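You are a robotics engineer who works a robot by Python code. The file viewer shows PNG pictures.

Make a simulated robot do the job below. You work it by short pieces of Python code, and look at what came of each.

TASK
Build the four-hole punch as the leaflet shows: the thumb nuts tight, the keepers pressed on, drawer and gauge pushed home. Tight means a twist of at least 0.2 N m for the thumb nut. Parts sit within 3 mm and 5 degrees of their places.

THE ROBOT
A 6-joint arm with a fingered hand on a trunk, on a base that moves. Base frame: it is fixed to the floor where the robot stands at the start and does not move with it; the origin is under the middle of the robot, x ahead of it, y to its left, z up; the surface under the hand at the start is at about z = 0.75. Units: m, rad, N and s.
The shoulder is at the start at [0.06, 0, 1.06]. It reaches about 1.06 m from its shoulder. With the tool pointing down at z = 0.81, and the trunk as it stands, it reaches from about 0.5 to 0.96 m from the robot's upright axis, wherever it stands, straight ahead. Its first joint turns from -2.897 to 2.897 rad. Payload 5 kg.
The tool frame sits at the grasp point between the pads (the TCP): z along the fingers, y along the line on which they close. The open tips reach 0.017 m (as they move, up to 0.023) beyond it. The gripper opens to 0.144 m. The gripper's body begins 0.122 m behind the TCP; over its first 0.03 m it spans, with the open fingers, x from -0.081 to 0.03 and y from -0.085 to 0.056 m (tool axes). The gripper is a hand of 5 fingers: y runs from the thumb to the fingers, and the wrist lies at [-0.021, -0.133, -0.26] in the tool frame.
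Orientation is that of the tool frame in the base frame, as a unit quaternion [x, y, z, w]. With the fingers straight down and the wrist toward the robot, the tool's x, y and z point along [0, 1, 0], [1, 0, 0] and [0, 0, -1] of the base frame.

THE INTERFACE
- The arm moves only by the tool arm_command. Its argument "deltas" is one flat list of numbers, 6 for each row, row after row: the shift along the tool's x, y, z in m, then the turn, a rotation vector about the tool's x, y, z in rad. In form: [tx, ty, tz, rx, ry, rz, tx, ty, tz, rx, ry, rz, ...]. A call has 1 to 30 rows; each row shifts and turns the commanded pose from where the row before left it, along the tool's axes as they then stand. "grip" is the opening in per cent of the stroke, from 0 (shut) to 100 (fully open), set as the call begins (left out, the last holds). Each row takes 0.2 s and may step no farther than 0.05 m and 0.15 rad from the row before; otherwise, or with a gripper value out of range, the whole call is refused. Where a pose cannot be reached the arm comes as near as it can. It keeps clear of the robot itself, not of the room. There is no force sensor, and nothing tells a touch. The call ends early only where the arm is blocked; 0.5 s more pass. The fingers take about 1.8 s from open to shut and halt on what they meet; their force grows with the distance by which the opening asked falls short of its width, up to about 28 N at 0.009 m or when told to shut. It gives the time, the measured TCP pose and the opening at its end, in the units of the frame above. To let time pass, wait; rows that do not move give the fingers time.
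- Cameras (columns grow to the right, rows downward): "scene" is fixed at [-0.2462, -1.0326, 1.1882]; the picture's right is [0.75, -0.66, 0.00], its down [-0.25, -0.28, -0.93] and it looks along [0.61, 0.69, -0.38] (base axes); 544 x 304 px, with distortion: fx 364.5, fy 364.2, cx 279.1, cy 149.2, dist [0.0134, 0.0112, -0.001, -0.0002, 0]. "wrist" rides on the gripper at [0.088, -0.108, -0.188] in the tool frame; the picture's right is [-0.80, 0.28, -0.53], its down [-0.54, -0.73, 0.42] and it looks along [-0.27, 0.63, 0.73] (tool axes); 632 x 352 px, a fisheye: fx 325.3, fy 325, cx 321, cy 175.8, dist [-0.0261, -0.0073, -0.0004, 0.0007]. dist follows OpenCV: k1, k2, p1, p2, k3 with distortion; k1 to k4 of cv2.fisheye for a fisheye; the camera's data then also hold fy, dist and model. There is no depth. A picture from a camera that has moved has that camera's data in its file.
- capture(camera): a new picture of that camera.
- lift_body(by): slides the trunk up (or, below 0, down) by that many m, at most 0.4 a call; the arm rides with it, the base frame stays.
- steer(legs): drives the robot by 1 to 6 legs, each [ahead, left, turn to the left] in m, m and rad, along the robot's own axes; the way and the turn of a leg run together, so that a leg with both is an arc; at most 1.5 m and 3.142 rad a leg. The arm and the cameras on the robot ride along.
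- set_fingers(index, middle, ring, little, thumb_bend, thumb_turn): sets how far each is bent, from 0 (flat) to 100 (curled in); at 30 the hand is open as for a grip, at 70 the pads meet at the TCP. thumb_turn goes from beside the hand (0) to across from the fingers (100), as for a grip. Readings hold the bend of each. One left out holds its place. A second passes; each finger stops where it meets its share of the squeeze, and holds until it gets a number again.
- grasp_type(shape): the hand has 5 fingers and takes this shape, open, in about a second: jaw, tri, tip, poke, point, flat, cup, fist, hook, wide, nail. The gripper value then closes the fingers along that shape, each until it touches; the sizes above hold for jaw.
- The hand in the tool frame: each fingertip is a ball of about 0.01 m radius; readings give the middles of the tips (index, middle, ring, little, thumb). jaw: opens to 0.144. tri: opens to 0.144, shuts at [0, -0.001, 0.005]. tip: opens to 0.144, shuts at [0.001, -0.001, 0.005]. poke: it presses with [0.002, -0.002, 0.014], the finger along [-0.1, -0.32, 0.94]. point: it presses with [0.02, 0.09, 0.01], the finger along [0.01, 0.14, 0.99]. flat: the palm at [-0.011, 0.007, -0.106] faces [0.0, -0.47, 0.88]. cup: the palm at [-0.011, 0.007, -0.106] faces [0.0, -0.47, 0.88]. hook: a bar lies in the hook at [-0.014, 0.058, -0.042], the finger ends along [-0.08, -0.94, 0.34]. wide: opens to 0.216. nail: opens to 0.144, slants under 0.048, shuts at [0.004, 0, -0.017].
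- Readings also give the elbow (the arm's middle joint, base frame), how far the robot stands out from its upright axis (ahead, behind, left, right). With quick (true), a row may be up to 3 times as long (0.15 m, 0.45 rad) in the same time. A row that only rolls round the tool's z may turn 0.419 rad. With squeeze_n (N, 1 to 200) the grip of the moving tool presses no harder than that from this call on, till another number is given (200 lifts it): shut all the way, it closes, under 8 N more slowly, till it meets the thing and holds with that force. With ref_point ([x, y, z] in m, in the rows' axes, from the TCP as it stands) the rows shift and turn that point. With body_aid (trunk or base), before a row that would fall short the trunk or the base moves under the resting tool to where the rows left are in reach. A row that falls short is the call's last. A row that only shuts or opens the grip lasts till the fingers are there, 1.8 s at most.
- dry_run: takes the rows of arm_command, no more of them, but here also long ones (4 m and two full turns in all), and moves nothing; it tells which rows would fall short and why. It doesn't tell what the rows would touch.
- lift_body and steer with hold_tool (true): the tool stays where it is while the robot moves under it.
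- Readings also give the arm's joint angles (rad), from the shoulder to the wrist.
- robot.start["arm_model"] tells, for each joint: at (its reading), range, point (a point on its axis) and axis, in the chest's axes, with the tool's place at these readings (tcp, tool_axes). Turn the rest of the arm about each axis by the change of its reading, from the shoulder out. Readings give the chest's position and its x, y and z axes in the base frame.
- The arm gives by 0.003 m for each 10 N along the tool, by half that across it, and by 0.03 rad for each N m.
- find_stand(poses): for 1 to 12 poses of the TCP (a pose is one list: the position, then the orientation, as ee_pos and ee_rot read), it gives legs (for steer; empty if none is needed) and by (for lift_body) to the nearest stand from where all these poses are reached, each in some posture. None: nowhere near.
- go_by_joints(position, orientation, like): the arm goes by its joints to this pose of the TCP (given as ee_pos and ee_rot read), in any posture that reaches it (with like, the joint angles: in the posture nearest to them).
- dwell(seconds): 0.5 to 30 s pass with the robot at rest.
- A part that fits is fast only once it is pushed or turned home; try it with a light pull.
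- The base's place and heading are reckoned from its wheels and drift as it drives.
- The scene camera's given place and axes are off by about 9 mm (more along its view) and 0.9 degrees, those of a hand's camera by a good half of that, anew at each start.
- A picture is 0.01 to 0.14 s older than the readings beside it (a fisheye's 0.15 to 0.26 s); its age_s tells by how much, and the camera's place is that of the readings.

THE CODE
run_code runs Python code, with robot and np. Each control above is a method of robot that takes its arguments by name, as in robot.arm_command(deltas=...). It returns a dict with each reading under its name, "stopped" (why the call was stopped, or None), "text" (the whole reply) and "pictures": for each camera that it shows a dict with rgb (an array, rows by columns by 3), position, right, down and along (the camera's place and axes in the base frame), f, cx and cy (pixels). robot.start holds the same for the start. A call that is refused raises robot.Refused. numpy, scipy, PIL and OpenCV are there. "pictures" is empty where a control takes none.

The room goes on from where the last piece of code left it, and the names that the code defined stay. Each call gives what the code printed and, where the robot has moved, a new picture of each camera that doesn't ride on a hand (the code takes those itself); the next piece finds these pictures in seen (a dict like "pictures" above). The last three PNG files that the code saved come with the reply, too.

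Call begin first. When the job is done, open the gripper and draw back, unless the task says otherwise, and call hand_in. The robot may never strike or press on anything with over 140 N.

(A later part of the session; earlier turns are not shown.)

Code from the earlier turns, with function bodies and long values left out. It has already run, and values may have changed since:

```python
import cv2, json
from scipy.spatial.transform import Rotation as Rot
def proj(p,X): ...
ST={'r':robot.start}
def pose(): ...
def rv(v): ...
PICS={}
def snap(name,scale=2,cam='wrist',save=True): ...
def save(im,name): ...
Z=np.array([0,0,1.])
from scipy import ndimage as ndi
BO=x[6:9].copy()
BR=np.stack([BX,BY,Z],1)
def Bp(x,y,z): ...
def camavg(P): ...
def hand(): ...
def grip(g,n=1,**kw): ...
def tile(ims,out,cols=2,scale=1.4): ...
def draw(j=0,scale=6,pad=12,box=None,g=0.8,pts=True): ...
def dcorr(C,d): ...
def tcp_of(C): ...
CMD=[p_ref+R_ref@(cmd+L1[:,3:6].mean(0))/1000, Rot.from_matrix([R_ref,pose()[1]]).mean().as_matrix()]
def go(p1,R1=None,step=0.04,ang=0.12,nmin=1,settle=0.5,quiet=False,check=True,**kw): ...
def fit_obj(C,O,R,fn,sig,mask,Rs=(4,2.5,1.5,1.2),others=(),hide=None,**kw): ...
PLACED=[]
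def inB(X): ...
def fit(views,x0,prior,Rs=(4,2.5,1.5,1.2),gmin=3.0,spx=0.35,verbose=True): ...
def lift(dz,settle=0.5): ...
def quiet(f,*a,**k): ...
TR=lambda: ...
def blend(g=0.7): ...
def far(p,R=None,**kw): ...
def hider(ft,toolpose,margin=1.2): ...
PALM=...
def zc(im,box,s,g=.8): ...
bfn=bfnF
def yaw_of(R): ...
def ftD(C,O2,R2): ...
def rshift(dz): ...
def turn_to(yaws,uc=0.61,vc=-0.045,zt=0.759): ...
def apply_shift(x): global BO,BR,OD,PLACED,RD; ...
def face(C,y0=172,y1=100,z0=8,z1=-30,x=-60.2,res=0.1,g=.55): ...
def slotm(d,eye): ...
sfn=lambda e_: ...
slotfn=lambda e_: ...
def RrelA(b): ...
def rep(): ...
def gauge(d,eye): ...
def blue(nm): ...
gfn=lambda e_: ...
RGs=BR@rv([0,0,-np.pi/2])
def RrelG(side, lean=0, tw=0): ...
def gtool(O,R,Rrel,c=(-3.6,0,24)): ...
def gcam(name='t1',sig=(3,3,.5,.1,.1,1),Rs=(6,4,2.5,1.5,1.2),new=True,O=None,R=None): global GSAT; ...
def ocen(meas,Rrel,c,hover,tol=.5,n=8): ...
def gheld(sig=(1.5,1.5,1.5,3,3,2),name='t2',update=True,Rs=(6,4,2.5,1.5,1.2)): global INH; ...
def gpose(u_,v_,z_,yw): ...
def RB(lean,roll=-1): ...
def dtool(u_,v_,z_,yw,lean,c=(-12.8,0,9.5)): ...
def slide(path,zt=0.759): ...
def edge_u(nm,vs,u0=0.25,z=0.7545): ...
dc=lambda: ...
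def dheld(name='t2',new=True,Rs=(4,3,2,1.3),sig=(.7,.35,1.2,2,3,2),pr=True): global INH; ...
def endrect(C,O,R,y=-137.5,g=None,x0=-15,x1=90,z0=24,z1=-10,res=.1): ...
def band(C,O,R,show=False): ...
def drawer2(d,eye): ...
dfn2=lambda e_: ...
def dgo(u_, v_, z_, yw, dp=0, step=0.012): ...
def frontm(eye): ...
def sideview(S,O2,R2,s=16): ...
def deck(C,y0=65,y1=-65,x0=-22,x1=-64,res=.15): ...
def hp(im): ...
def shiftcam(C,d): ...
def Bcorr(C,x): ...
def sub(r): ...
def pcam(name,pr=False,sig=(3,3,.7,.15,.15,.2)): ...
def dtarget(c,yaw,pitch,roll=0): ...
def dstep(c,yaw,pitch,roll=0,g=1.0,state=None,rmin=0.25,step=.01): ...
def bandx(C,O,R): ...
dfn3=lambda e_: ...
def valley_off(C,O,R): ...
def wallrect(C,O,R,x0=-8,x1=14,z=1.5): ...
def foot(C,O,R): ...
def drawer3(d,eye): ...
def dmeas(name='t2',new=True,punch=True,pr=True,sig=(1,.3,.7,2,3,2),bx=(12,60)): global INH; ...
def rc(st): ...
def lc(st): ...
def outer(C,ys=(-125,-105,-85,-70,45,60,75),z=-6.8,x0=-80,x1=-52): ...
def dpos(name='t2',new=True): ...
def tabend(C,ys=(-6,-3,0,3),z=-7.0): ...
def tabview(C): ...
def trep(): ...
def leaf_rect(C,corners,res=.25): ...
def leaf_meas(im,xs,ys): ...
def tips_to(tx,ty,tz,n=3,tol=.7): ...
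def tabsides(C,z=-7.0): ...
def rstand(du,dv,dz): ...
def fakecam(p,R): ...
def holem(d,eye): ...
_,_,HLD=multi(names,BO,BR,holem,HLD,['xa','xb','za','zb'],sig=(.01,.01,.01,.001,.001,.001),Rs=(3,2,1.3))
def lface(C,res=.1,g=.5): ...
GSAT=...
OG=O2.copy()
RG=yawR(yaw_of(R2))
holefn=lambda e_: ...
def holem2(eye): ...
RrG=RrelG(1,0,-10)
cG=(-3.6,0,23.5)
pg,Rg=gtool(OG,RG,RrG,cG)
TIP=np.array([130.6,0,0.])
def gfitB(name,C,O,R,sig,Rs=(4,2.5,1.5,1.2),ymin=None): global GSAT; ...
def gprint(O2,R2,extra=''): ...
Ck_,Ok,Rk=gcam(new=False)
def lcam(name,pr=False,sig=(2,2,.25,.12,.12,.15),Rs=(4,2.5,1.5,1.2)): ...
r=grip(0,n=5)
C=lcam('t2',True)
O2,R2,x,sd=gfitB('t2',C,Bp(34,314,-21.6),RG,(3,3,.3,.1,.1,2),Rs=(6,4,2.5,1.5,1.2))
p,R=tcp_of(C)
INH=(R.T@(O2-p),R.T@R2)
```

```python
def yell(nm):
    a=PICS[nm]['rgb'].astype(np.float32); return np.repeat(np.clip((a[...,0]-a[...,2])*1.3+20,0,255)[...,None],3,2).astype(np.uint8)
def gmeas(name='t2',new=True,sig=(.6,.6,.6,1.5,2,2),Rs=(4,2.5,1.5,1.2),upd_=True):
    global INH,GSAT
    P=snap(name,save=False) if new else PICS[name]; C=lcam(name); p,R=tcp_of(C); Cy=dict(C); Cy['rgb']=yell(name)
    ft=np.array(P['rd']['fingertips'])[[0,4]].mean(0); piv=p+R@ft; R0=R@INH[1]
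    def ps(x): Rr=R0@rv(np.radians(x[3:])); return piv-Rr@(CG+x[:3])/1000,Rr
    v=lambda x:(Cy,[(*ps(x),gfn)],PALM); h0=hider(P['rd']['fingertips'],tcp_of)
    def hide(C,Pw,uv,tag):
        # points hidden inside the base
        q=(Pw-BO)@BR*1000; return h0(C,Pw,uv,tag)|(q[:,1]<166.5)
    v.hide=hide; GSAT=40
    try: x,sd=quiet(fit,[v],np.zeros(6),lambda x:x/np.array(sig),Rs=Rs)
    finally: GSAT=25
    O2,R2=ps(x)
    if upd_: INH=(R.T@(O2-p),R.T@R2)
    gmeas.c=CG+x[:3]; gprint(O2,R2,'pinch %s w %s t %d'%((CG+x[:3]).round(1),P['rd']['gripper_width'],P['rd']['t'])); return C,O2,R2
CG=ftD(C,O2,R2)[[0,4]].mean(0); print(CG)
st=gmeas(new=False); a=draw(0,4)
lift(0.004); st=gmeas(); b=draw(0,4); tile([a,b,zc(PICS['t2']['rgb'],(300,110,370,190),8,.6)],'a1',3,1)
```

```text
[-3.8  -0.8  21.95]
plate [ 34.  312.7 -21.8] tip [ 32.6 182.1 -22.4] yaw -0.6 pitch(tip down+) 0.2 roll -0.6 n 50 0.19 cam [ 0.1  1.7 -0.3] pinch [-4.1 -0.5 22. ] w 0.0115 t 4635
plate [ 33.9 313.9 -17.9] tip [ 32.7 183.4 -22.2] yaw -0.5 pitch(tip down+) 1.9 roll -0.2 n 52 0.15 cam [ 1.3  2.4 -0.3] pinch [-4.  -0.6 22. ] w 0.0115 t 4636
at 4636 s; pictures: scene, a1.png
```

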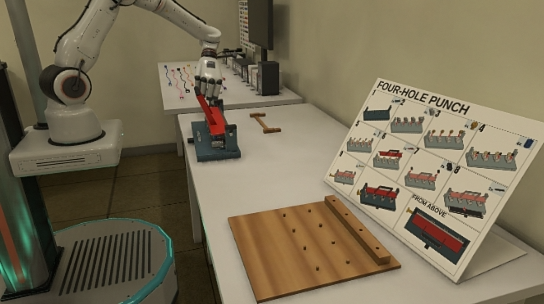

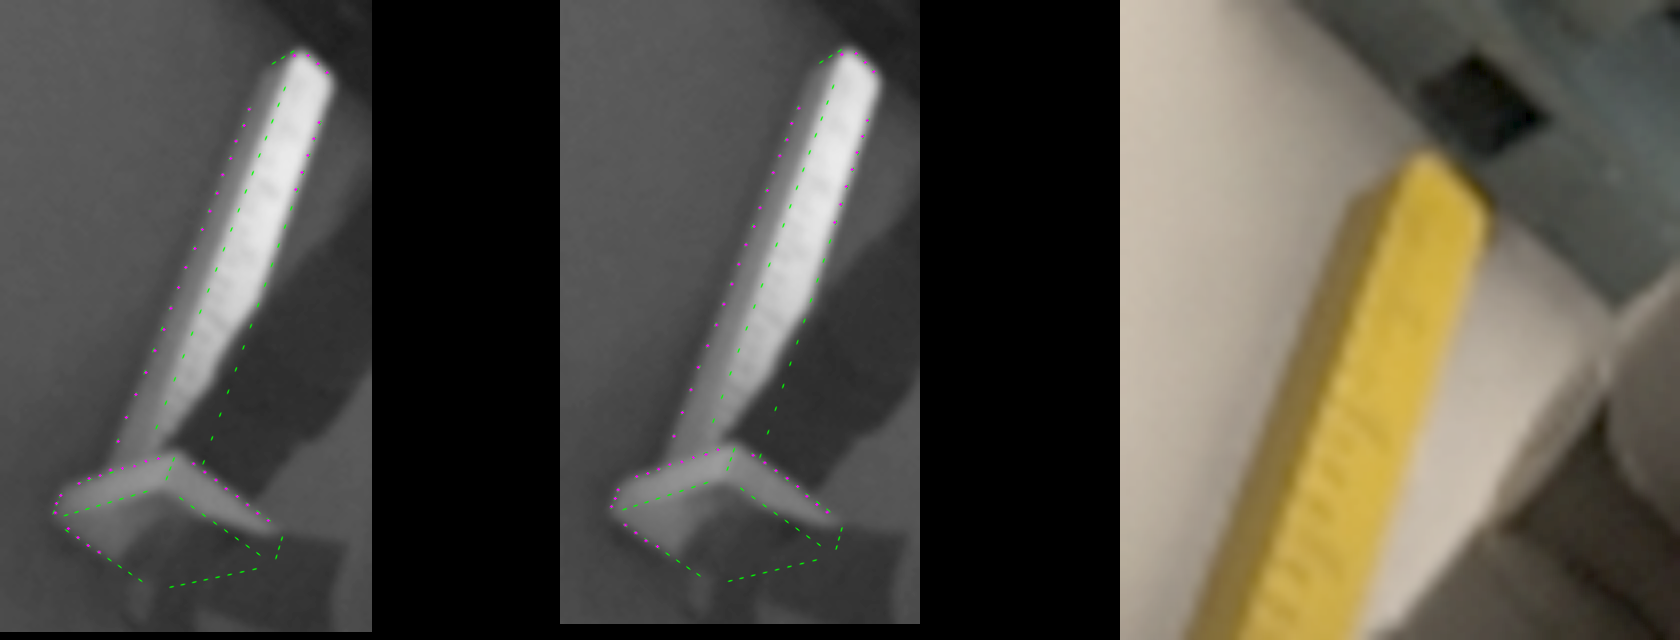

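```python
def gstep(c,yaw,pitch,state,g=1.0,rmin=.3,step=.005,roll=0):
    C,O,R=state; Rt_=BR@rv([0,0,np.radians(yaw-90)])@rv([0,np.radians(pitch),0])@rv([np.radians(roll),0,0]); a=O+R@TIP/1000; er=Bp(*c)-a; w_=Rot.from_matrix(Rt_@R.T).as_rotvec()
    if np.degrees(np.linalg.norm(w_))<rmin: w_=w_*0
    p,Rr=tcp_of(C); Rd=rv(w_*g); d=(a+g*er+Rd@(p-a))-p
    if np.linalg.norm(d)<0.0012 and np.linalg.norm(w_)<0.005: go(CMD[0]+BR[:,1]*0.002,quiet=True,settle=0); d=d-BR[:,1]*0.002
    quiet(go,CMD[0]+d,Rd@CMD[1],step=step,ang=.03,quiet=True); return gmeas()
def gt(st): return inB(st[1]+st[2]@TIP/1000)
lift(0.003); st=gmeas()
st=gstep((32,176,-18.7),0,0.8,st); st=gstep((32,170,-18.7),0,0.8,st)
```

```text
plate [ 34.2 313.9 -15.3] tip [ 32.9 183.5 -22.8] yaw -0.6 pitch(tip down+) 3.3 roll 0.1 n 53 0.14 cam [ 0.8  1.9 -0.3] pinch [-4.  -0.5 22.1] w 0.0115 t 4637
plate [ 31.9 306.9 -16.3] tip [ 29.3 176.5 -22. ] yaw -1.1 pitch(tip down+) 2.5 roll 0.0 n 29 0.18 cam [ 0.5  2.2 -0.4] pinch [-3.3 -0.4 21.8] w 0.0114 t 4638
plate [ 31.6 300.4 -17.8] tip [ 31.4 169.9 -23. ] yaw -0.1 pitch(tip down+) 2.3 roll -0.6 n 31 0.22 cam [ 1.   1.6 -0.4] pinch [-3.7 -0.6 21.9] w 0.0114 t 4639
at 4640 s; pictures: scene
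```

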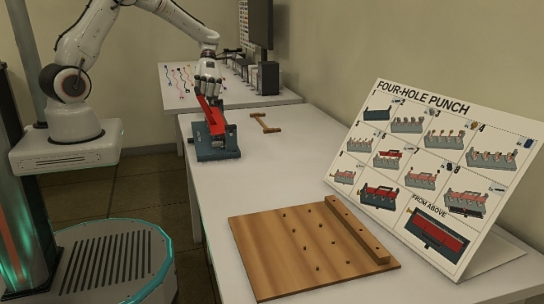

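```python
print(ftD(*st)[[0,4]].ravel(), 'n',len(fit.last[4][0])); a=draw(0,4)
for k in range(4):
    st=gstep((32,171,-18.7),0,0.5,st); print(ftD(*st)[[0,4]].ravel())
    if gt(st)[2]>-20.5: break
tile([a,draw(0,4),zc(PICS['t2']['rgb'],(290,110,370,200),8,.6)],'a1',3,1)
```

```text
[  8.1   0.2  22.1 -15.6  -1.5  21.8] n 31
plate [ 33.3 301.8 -17.1] tip [ 38.9 171.3 -17.7] yaw 2.5 pitch(tip down+) 0.3 roll 0.7 n 57 0.14 cam [ 0.5  1.8 -0. ] pinch [-3.5 -0.1 21.9] w 0.0107 t 4641
[  8.2  -0.8  21.9 -15.1   0.6  22. ]
at 4641 s; pictures: scene, a1.png
```

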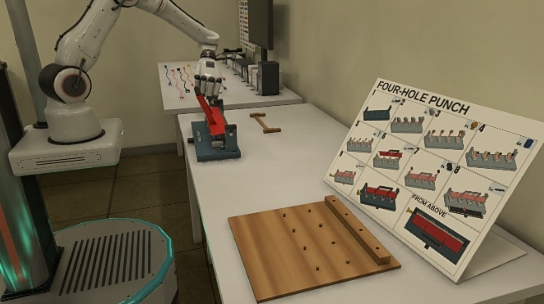

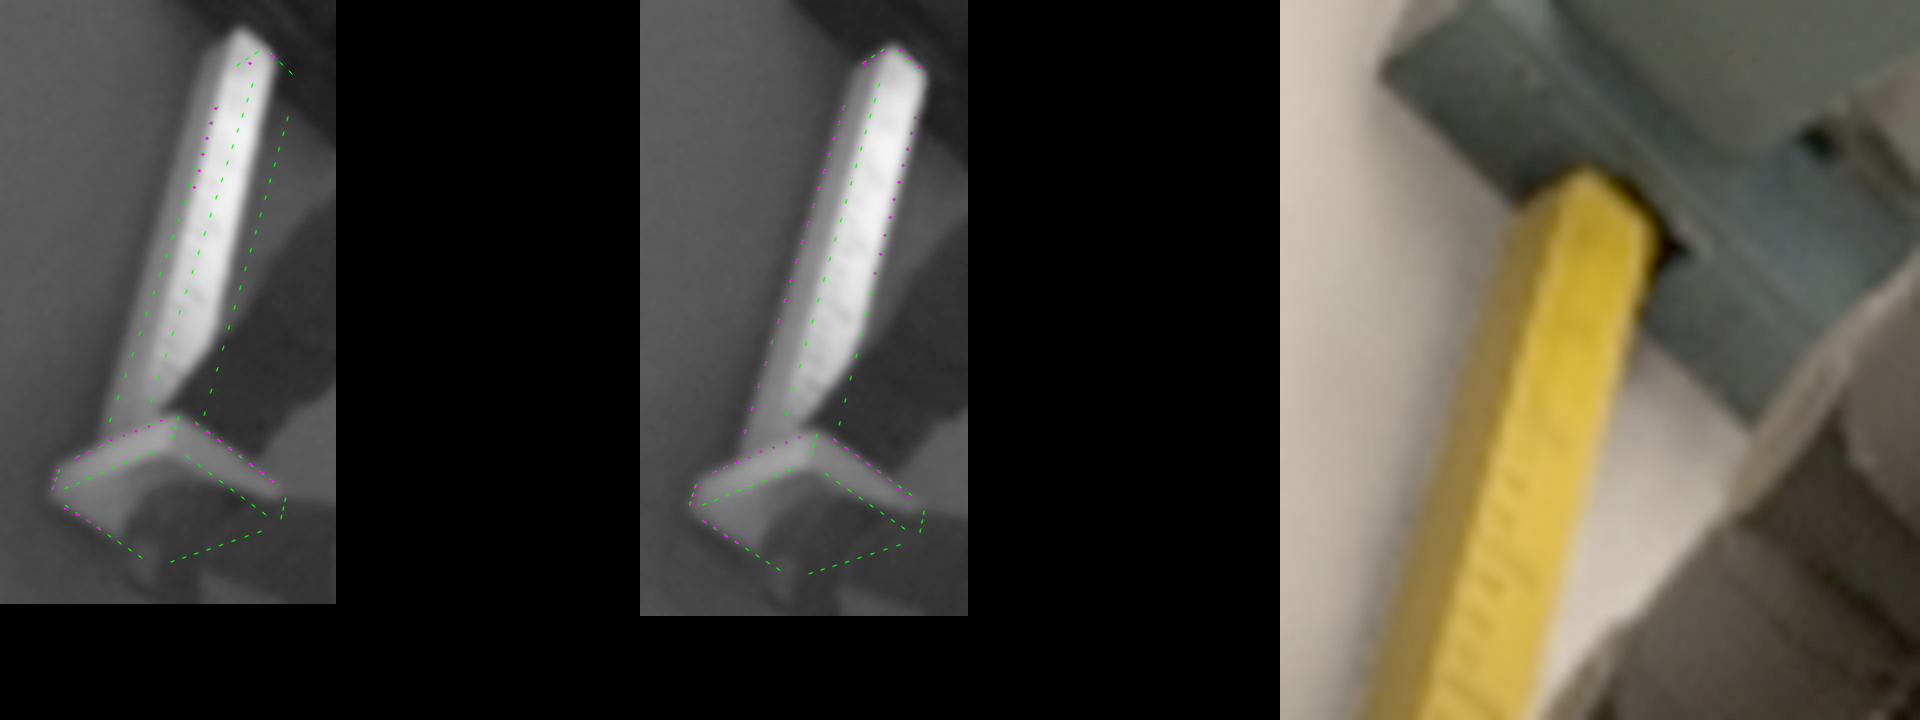

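```python
def gcoarse(name,C):
    global INH
    P=PICS[name]; p,R=tcp_of(C); ft=np.array(P['rd']['fingertips'])[[0,4]].mean(0); piv=p+R@ft; R0=R@INH[1]
    a=P['rgb'].astype(np.float32); mask=ndi.gaussian_filter(((a[...,0]-a[...,2])/(a[...,0]+a[...,2]+10)>.27).astype(np.float32),.7)
    xs=np.linspace(60,128,12); inn=np.array([[x,y,z] for x in xs for y,z in ((-4,12),(4,12),(6.3,3),(0,12))]+[[128.5,y,12] for y in (-3,0,3)]*3); out=np.array([[x,y,z] for x in xs for y,z in ((-9.5,12),(6.3,-4.5))]+[[135,y,12] for y in (-3,0,3)]*3)
    best=(-9,)
    for yw in np.arange(-5,5.1,.5):
        for pt in np.arange(-5,5.1,.5):
            Rr=R0@rv(np.radians([0,pt,yw])); O=piv-Rr@CG/1000; s=0
            for X,sg in ((inn,1),(out,-1)):
                uv=proj(C,O+X@Rr.T/1000).astype(np.float32); s+=sg*cv2.remap(mask,uv[None,:,0],uv[None,:,1],cv2.INTER_LINEAR).mean()
            s-=.002*np.hypot(yw,pt)
            if s>best[0]: best=(s,yw,pt,Rr)
    INH=(INH[0],R.T@best[3]); return best[:3]
_gmeas=gmeas
def gmeas(name='t2',new=True,coarse=True):
    if new: snap(name,save=False)
    if coarse: b=gcoarse(name,lcam(name)); print('  coarse',np.round(b,2),end=' ')
    return _gmeas(name,False)
st=gmeas(new=False)
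for k in range(5):
    c=gt(st)
    if k and abs(c[0]-31.9)<.7 and abs(c[2]+18.8)<.5 and 166.5<c[1]<170: print('ready'); break
    st=gstep((31.9,168.5,-18.8),0,0.5,st,g=1 if k<2 else .7)
save(zc(PICS['t2']['rgb'],(290,110,370,200),8,.6),'a1')
```

```text
coarse [ 0.95  0.   -1.  ] plate [ 33.3 301.7 -17. ] tip [ 39.6 171.3 -16.7] yaw 2.8 pitch(tip down+) -0.1 roll 0.5 n 58 0.13 cam [ 0.5  1.8 -0. ] pinch [-3.4 -0.2 21.9] w 0.0107 t 4641
  coarse [ 0.97  0.   -1.  ] plate [ 31.3 299.5 -17.7] tip [ 32.4 169.  -18.5] yaw 0.5 pitch(tip down+) 0.4 roll -0.5 n 58 0.15 cam [ 0.1  2.  -0.3] pinch [-3.4 -0.2 21.9] w 0.0107 t 4642
ready
at 4642 s; pictures: scene, a1.png
```

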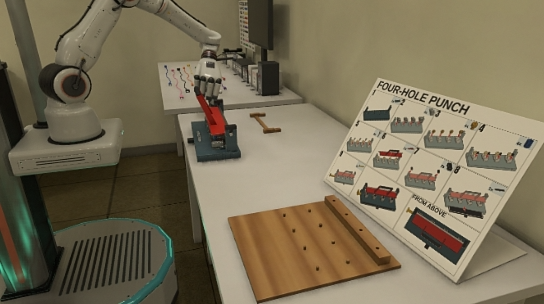

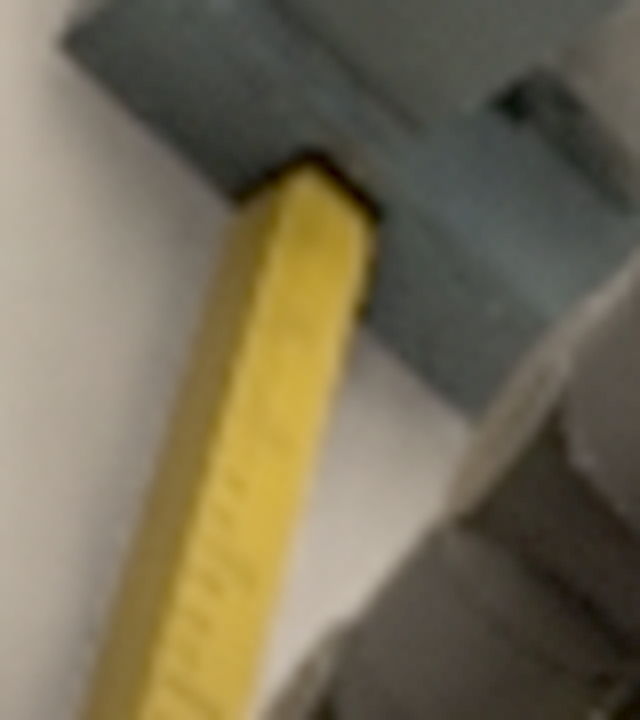

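```python
quiet(go,CMD[0]-BR[:,1]*0.007-BR[:,0]*0.0003,step=.003,quiet=True); st=gmeas(coarse=False); print('lag',(BR.T@(pose()[0]-CMD[0])*1000).round(1))
tile([draw(0,4),zc(PICS['t2']['rgb'],(290,110,370,200),8,.6)],'a1',2,1)
```

```text
plate [ 31.7 299.3 -16.7] tip [ 33.1 168.9 -20.8] yaw 0.6 pitch(tip down+) 1.8 roll -0.4 n 53 0.16 cam [ 1.1  3.3 -0.2] pinch [-3.  -0.9 23. ] w 0.0086 t 4644
lag [-1.4  2.1  2.5]
at 4644 s; pictures: scene, a1.png
```

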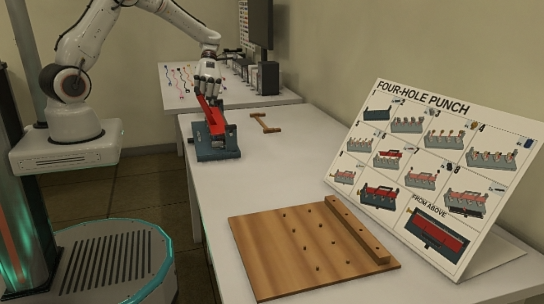

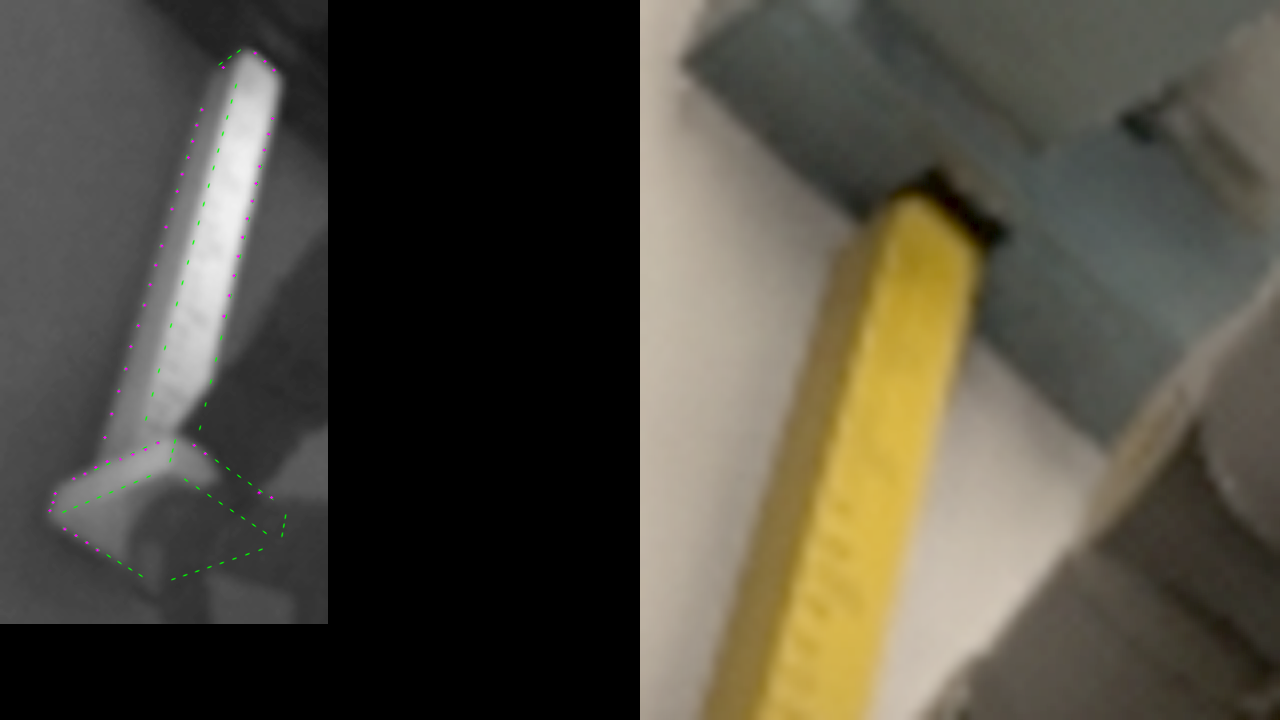

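```python
quiet(go,CMD[0]+BR[:,1]*0.009,step=.003,quiet=True); st=gmeas()
for k in range(6):
    st=gstep((31.2,171.5,-16.4),0,0.5,st,g=1 if k<2 else .7); c=gt(st)
    if abs(c[0]-31.2)<.8 and abs(c[2]+16.4)<.55 and 169.5<c[1]<173: print('ready'); break
tile([draw(0,4),zc(PICS['t2']['rgb'],(290,110,370,200),8,.6)],'a1',2,1)
```

```text
coarse [ 0.95 -1.5  -0.5 ] plate [ 31.6 302.6 -18.6] tip [ 29.  172.1 -22. ] yaw -1.2 pitch(tip down+) 1.5 roll -1.1 n 52 0.17 cam [ 1.3  2.  -0.3] pinch [-3.4 -0.8 22.8] w 0.0086 t 4645
  coarse [ 0.95 -1.    2.5 ] plate [ 31.8 302.4 -16. ] tip [ 28.9 172.1 -22. ] yaw -1.3 pitch(tip down+) 2.6 roll -0.2 n 51 0.14 cam [ 0.6  1.8 -0.2] pinch [-3.  -0.8 23. ] w 0.0086 t 4646
  coarse [0.94 0.5  2.5 ] plate [ 30.3 303.  -14.7] tip [ 31.  172.7 -21.9] yaw 0.3 pitch(tip down+) 3.2 roll -0.8 n 50 0.12 cam [ 0.2  2.3 -0.2] pinch [-2.5 -0.6 23.4] w 0.0075 t 4648
  coarse [0.95 0.   1.5 ] plate [ 31.1 303.4 -15.8] tip [ 30.7 173.1 -24. ] yaw -0.2 pitch(tip down+) 3.6 roll -0.3 n 48 0.09 cam [ 0.2  1.4 -0.2] pinch [-2.6 -0.6 23.3] w 0.0075 t 4649
  coarse [0.68 4.   4.  ] plate [ 31.4 303.7 -15. ] tip [ 40.5 174.1 -26.5] yaw 4.0 pitch(tip down+) 5.0 roll 1.3 n 48 0.13 cam [ 1.4  2.4 -0.2] pinch [-3.2 -0.9 22.7] w 0.0069 t 4650
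  coarse [ 0.9  3.  -3. ] plate [ 30.7 303.1 -14.4] tip [ 38.4 172.9 -14.3] yaw 3.4 pitch(tip down+) -0.0 roll 0.5 n 52 0.15 cam [ 0.4  1.1 -0.1] pinch [-3.  -1.1 23.1] w 0.0072 t 4652
  coarse [ 0.92 -1.   -0.5 ] plate [ 31.6 302.  -13.7] tip [ 30.7 171.6 -13.2] yaw -0.4 pitch(tip down+) -0.2 roll 1.1 n 51 0.12 cam [ 0.5  1.8 -0.1] pinch [-3.1 -1.2 23.1] w 0.0073 t 4653
at 4653 s; pictures: scene, a1.png
```

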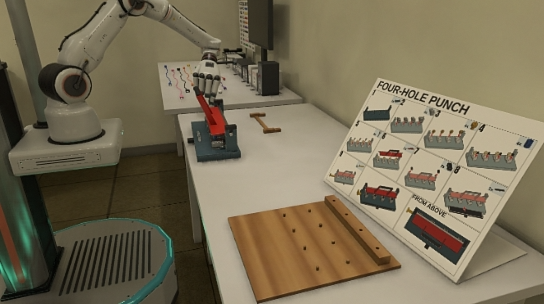

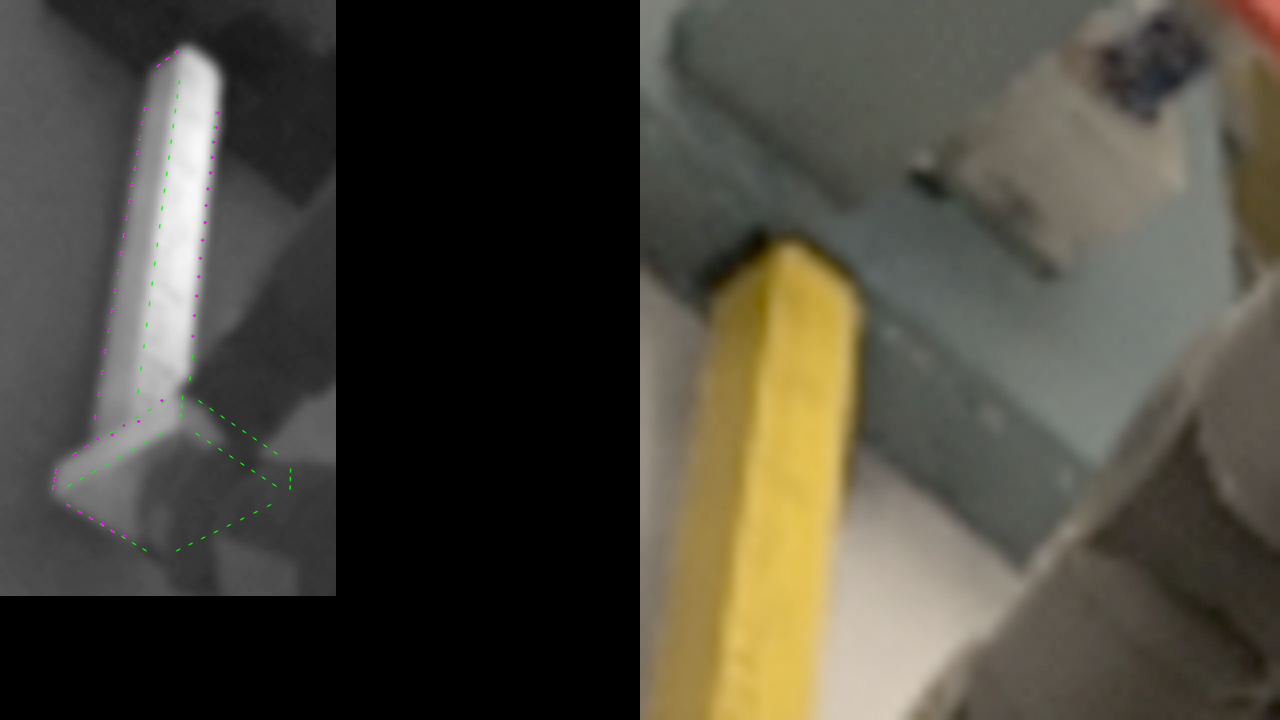

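```python
lift(-0.003); st=gmeas(); c=gt(st); a=zc(PICS['t2']['rgb'],(270,110,350,200),8,.6)
if abs(c[2]+16.4)<.9 and abs(c[0]-31.3)<1.3:
    quiet(go,CMD[0]+BR@np.array([.6*(31.3-c[0]),165.5-c[1],.6*(-16.3-c[2])])/1000,step=.003,quiet=True); st=gmeas(coarse=False); print('lag',(BR.T@(pose()[0]-CMD[0])*1000).round(1))
tile([a,zc(PICS['t2']['rgb'],(270,110,350,200),8,.6)],'a1',2,1)
```

```text
coarse [ 0.93  1.   -0.5 ] plate [ 31.7 301.9 -17.1] tip [ 30.6 171.5 -16.5] yaw -0.5 pitch(tip down+) -0.3 roll 1.1 n 51 0.16 cam [0.3 1.9 0.1] pinch [-3.  -1.1 23.2] w 0.0073 t 4654
plate [ 30.5 293.5 -19.1] tip [ 30.7 163.1 -20.5] yaw 0.1 pitch(tip down+) 0.6 roll 0.9 n 49 0.16 cam [-0.2  0.2  0.1] pinch [-2.8 -0.7 23. ] w 0.0062 t 4655
lag [-0.3 -0.  -1.5]
at 4656 s; pictures: scene, a1.png
```

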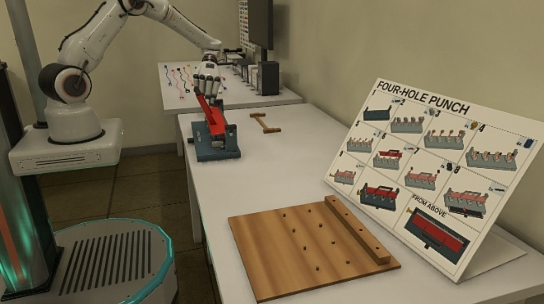

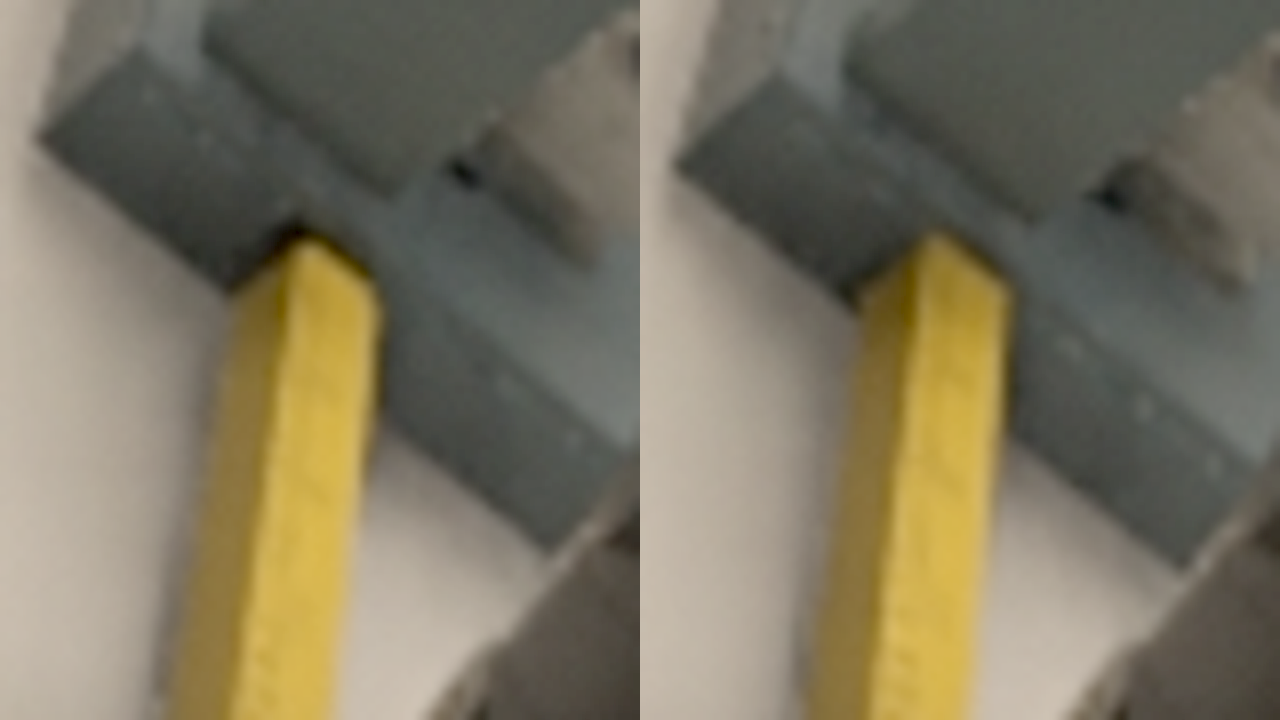

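```python
def gin(dy,zt=-16.8,xt=31.3):
    global st
    o=inB(st[1]); quiet(go,CMD[0]+BR@np.array([.6*(xt-o[0]),-dy,.6*(zt-o[2])])/1000,step=.005,quiet=True); st=gmeas(coarse=False); print('   lag',(BR.T@(pose()[0]-CMD[0])*1000).round(1),'cmd y %.1f'%inB(CMD[0])[1])
print('lean',np.degrees(np.arcsin(-CMD[1][:,2]@BR[:,1])))
for dy in (10,15,15): gin(dy)
snap('a1')
```

```text
lean 14.221880865770114
plate [ 30.5 284.6 -15.4] tip [ 32.3 154.2 -17.6] yaw 0.8 pitch(tip down+) 1.0 roll 0.5 n 49 0.20 cam [ 0.6  1.  -0.1] pinch [-2.4 -0.2 22.9] w 0.0065 t 4657
   lag [-1.6 -0.1  1.4] cmd y 287.4
plate [ 31.6 270.  -16.7] tip [ 32.  139.6 -17.2] yaw 0.2 pitch(tip down+) 0.2 roll -0.0 n 45 0.13 cam [ 0.7  2.2 -0.1] pinch [-2.1 -0.1 23.2] w 0.0068 t 4659
   lag [-1.7 -0.5  0.5] cmd y 272.4
plate [ 31.5 254.6 -16.9] tip [ 33.2 124.2 -15.2] yaw 0.7 pitch(tip down+) -0.8 roll -0.7 n 41 0.17 cam [-1.   0.3 -0.1] pinch [-2.1 -0.3 23.1] w 0.0069 t 4660
   lag [0.6 2.  1.5] cmd y 257.4
at 4661 s; pictures: scene, a1.png
```

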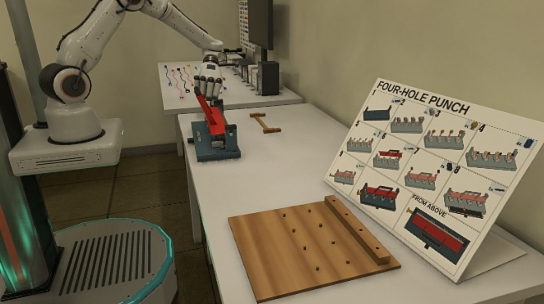

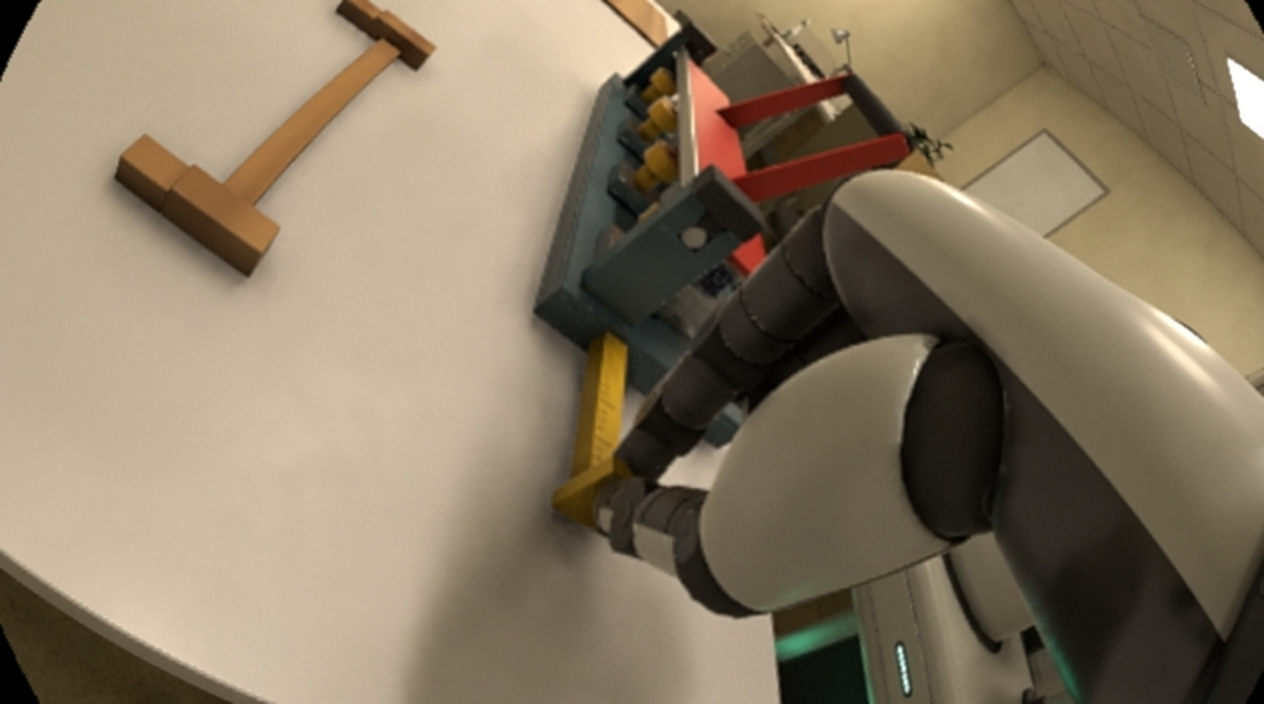

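```python
gin(18,zt=-17.2)
grip(6,n=3,squeeze_n=4); grip(12,n=3)
def gfree(name='t2',new=True,yg=None,sig=(6,1,1,1,1,1),Rs=(8,5,3,2,1.3)):
    global GSAT,YG
    if new: snap(name,save=False)
    C=lcam(name); Cy=dict(C); Cy['rgb']=yell(name); h0=hider(PICS[name]['rd']['fingertips'],tcp_of); YG=YG if yg is None else yg
    hide=lambda C,Pw,uv,tag:h0(C,Pw,uv,tag)|(((Pw-BO)@BR[:,1])*1000<167); GSAT=40
    R0=BR@rv([0,0,-np.pi/2]); v=lambda x:(Cy,[(Bp(31.6,YG,-17.5)+R0@x[:3]/1000,R0@rv(np.radians(x[3:])),gfn)],PALM); v.hide=hide
    try: x,sd=quiet(fit,[v],np.zeros(6),lambda x:x/np.array(sig),Rs=Rs)
    finally: GSAT=25
    O2,R2,_=v(x)[1][0]; YG=inB(O2)[1]; p,R=tcp_of(C); ft=np.array(PICS[name]['rd']['fingertips'])[[0,4]]
    gprint(O2,R2,'tips %s cmd y %.1f diff %s'%(np.array([inB(p+R@a) for a in ft]).round(1).ravel(),inB(CMD[0])[1],(inB(p)-inB(CMD[0])).round(1))); return C,O2,R2
YG=inB(st[1])[1]; st=gfree()
lift(0.03); st=gfree(); save(draw(0,4),'a1')
```

```text
plate [ 31.9 237.1 -17. ] tip [ 32.4 106.7 -18.4] yaw 0.2 pitch(tip down+) 0.6 roll -0.7 n 35 0.16 cam [ 0.4  0.2 -0.2] pinch [-2.  -0.9 23.4] w 0.0079 t 4662
   lag [ 0.6  1.1 -0. ] cmd y 239.4
plate [ 31.8 236.6 -19.2] tip [ 32.5 106.  -15.9] yaw 0.3 pitch(tip down+) -1.4 roll -0.3 n 44 0.19 cam [ 0.4  0.4 -0.2] tips [ 29.5 221.2   8.7  31.2 259.9   0.4] cmd y 239.4 diff [0.3 2.  0.7]
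plate [ 32.1 237.  -18.7] tip [ 33.7 106.5 -14.5] yaw 0.7 pitch(tip down+) -1.9 roll -0.4 n 44 0.12 cam [ 1.1  0.8 -0.1] tips [ 29.8 221.8  38.6  31.4 260.5  30.2] cmd y 239.4 diff [0.5 2.5 0.5]
at 4666 s; pictures: scene, a1.png
```

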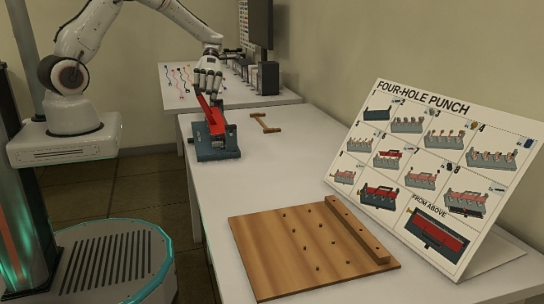

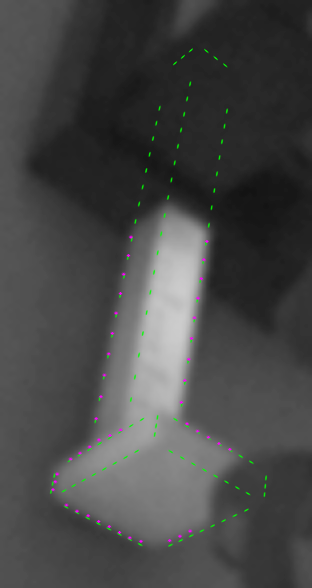

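```python
RP=RGs@RrelG(1,25,-8); RP=BR@rv([0,0,-np.pi/2])@RrelG(1,25,-8)
go(CMD[0]+BR[:,1]*0.035+Z*0.01,step=.015,quiet=True); blend(1.0)
r=grip(0,n=1,squeeze_n=200); r=grip(0,n=3); hand(); fi=np.array(ST['r']['fingertips'])[0]
far(Bp(31.7,275,25)-RP@fi,RP,step=.015,quiet=True)
def idx_to(t,n=3,tol=.8):
    for k in range(n):
        snap('t2',save=False); C=lcam('t2'); p,R=tcp_of(C); d=np.array(t)-inB(p+R@np.array(PICS['t2']['rd']['fingertips'])[0])
        if np.abs(d).max()<tol: break
        quiet(go,CMD[0]+BR@d/1000,step=.01,quiet=True)
    return d
print(idx_to((31.7,262,-2.5))); st=gfree(); snap('a1'); print(np.array(ST['r']['joint angles']).round(2),TR())
```

```text
tip 0.0 [70.0, 100.0, 100.0, 100.0, 70.0, 100.0] [[2.5, 6.9, 6.5], [-13.3, -2.5, -82.9], [-36.3, -6.0, -92.6], [-52.8, -8.1, -100.1], [-0.1, -7.0, 3.5]]
[ 0.539  0.367 -0.7  ]
plate [ 32.2 238.7 -17.8] tip [ 32.7 108.1 -16.4] yaw 0.2 pitch(tip down+) -0.6 roll 0.0 n 30 0.13 cam [-0.1 -1.3 -0.3] tips [ 31.1 261.4  -1.8  29.  275.4  -4.7] cmd y 270.4 diff [-0.5  0.2  0.4]
[-0.64  0.78  0.    1.49 -1.45  2.19  1.66] [-0.386, 0.204]
at 4673 s; pictures: scene, a1.png
```

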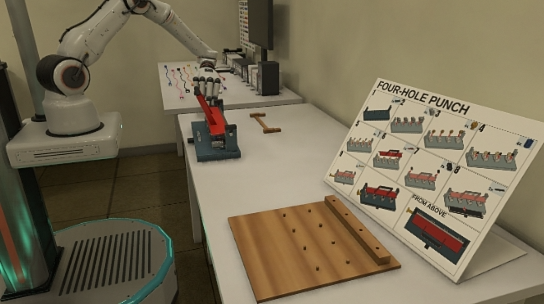

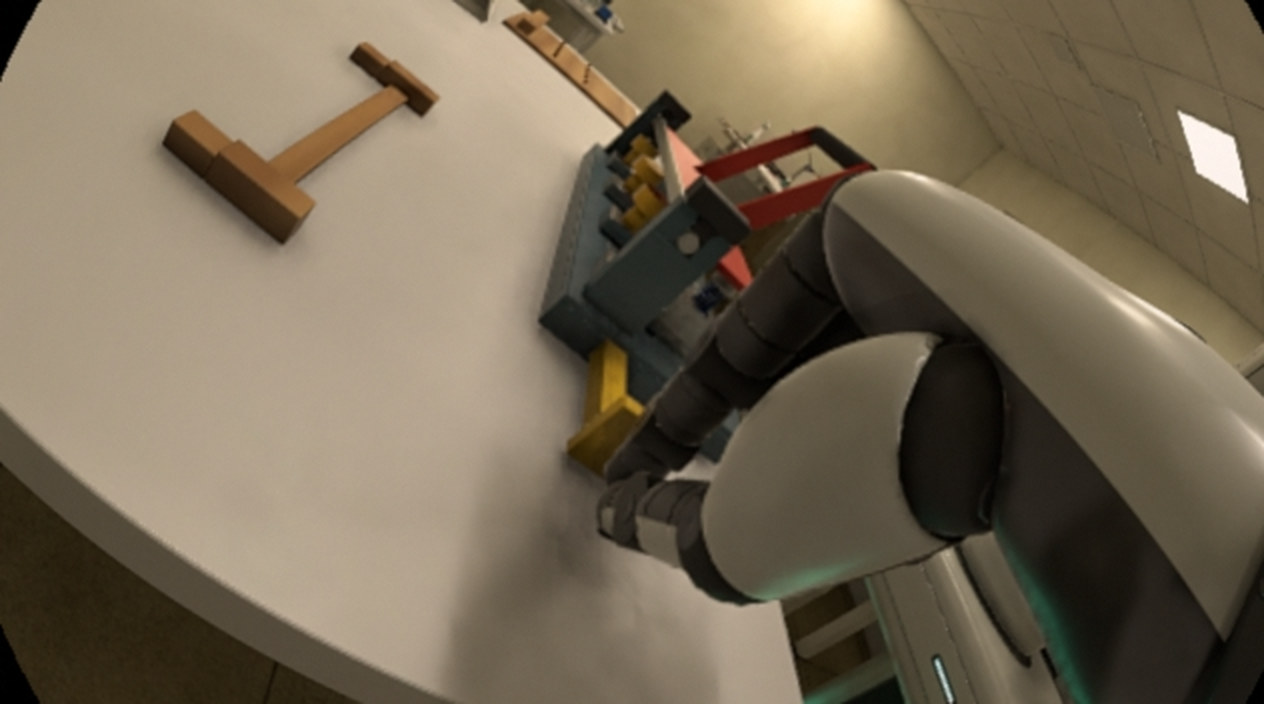

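```python
def gpush(dy):
    global st,YG
    quiet(go,CMD[0]-BR[:,1]*dy/1000,step=.005,quiet=True); snap('t2',save=False); C=lcam('t2'); p,R=tcp_of(C); iy=inB(p+R@np.array(PICS['t2']['rd']['fingertips'])[0])[1]
    st=gfree(new=False,yg=min(YG,iy-GAP),Rs=(5,3,2,1.3)); return inB(st[1])[1],iy
GAP=19.
for dy in (10,10,10,8):
    y_,iy=gpush(dy); GAP=iy-y_
save(draw(0,4),'a1'); snap('a2')
```

```text
plate [ 32.6 237.8 -17.8] tip [ 32.7 107.2 -16.4] yaw 0.1 pitch(tip down+) -0.6 roll -0.0 n 31 0.13 cam [-0.  -0.3 -0.5] tips [ 31.5 251.7  -3.2  29.4 265.7  -6.1] cmd y 260.4 diff [-0.   0.4 -1. ]
plate [ 33.1 227.7 -18. ] tip [ 32.1  97.1 -16.5] yaw -0.4 pitch(tip down+) -0.6 roll -0.5 n 27 0.17 cam [ 0.6 -0.3 -0.6] tips [ 30.1 242.5  -4.2  28.3 255.2  -6.2] cmd y 250.4 diff [-0.4 -0.  -2. ]
plate [ 32.5 217.  -18.3] tip [ 31.9  86.4 -17.1] yaw -0.3 pitch(tip down+) -0.6 roll -0.6 n 24 0.14 cam [ 0.2 -0.8 -0.7] tips [ 29.9 232.9  -3.6  28.2 245.6  -5.6] cmd y 240.4 diff [-0.5  0.3 -1.5]
plate [ 31.9 208.1 -17.8] tip [ 31.8  77.5 -17.8] yaw -0.0 pitch(tip down+) 0.0 roll -0.4 n 20 0.09 cam [ 0.1 -0.9 -0.5] tips [ 29.2 224.4  -3.5  27.5 237.1  -5.5] cmd y 232.4 diff [-1.3 -0.2 -1.3]
at 4678 s; pictures: scene, a1.png, a2.png
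```

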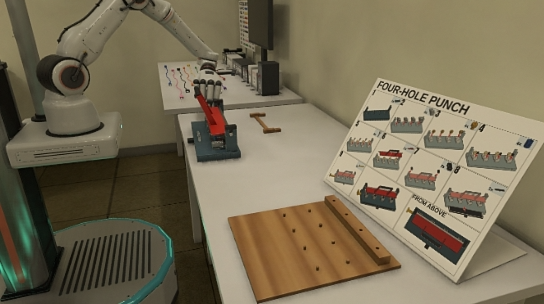

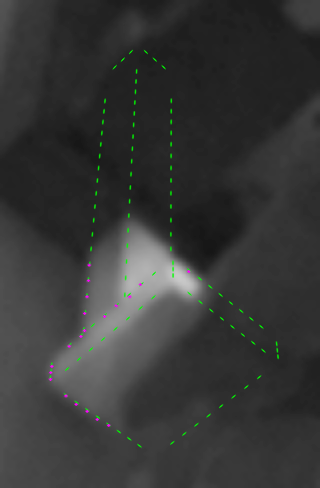

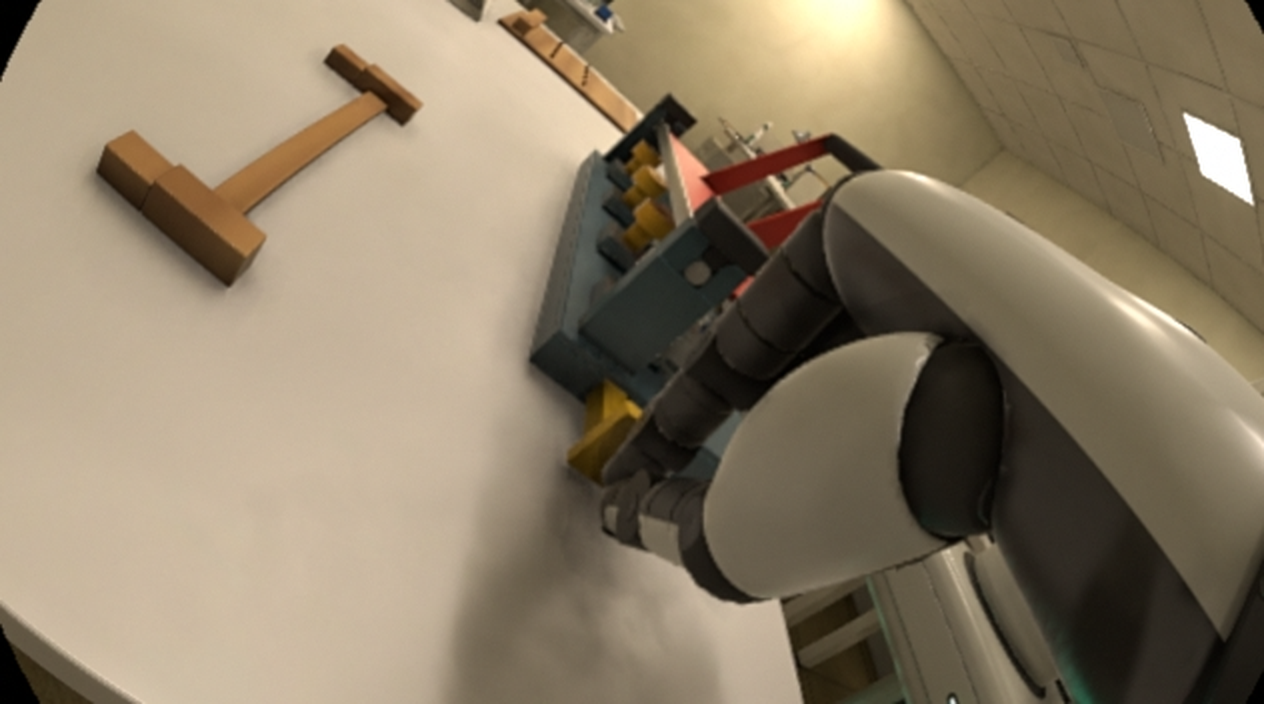

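```python
quiet(go,CMD[0]+BR[:,0]*0.0015-BR[:,1]*0.002,step=.005,quiet=True)
for dy in (3,3,3,2.5,2):
    y0=YG; y_,iy=gpush(dy)
    p,R=tcp_of(lcam('t2'))
    if inB(p)[1]-inB(CMD[0])[1]>2.5: print('resisting'); break
snap('a2')
```

```text
plate [ 32.3 203.5 -18. ] tip [ 32.3  72.9 -18.2] yaw -0.0 pitch(tip down+) 0.1 roll -0.3 n 16 0.10 cam [ 1.5 -0.3 -0.3] tips [ 31.8 220.2  -3.   30.1 232.9  -5. ] cmd y 227.4 diff [-0.1  0.7 -0.9]
plate [ 32.4 200.1 -18. ] tip [ 31.8  69.5 -18.1] yaw -0.3 pitch(tip down+) 0.1 roll -0.6 n 17 0.18 cam [ 0.6 -1.1 -0.4] tips [ 31.6 217.2  -3.9  29.9 229.9  -5.9] cmd y 224.4 diff [-0.4  0.7 -1.7]
plate [ 32.5 197.5 -18. ] tip [ 32.   66.9 -17.5] yaw -0.2 pitch(tip down+) -0.2 roll -0.1 n 16 0.18 cam [ 0.5 -1.3  0.1] tips [ 31.6 214.3  -3.9  29.8 227.1  -5.9] cmd y 221.4 diff [-0.4  0.8 -1.8]
plate [ 32.4 196.1 -18. ] tip [ 31.9  65.5 -17.9] yaw -0.2 pitch(tip down+) -0.0 roll -0.5 n 17 0.18 cam [ 0.7 -0.9 -0.5] tips [ 32.4 213.3  -1.9  30.2 225.8  -5.3] cmd y 218.9 diff [ 0.   2.1 -1.1]
plate [ 32.3 195.3 -17.9] tip [ 31.7  64.7 -18.4] yaw -0.3 pitch(tip down+) 0.2 roll -0.7 n 18 0.17 cam [ 0.1 -0.9  0.3] tips [ 32.9 213.4  -2.1  30.2 224.3  -5.6] cmd y 216.9 diff [ 0.   3.1 -0.5]
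resisting
at 4684 s; pictures: scene, a2.png
```

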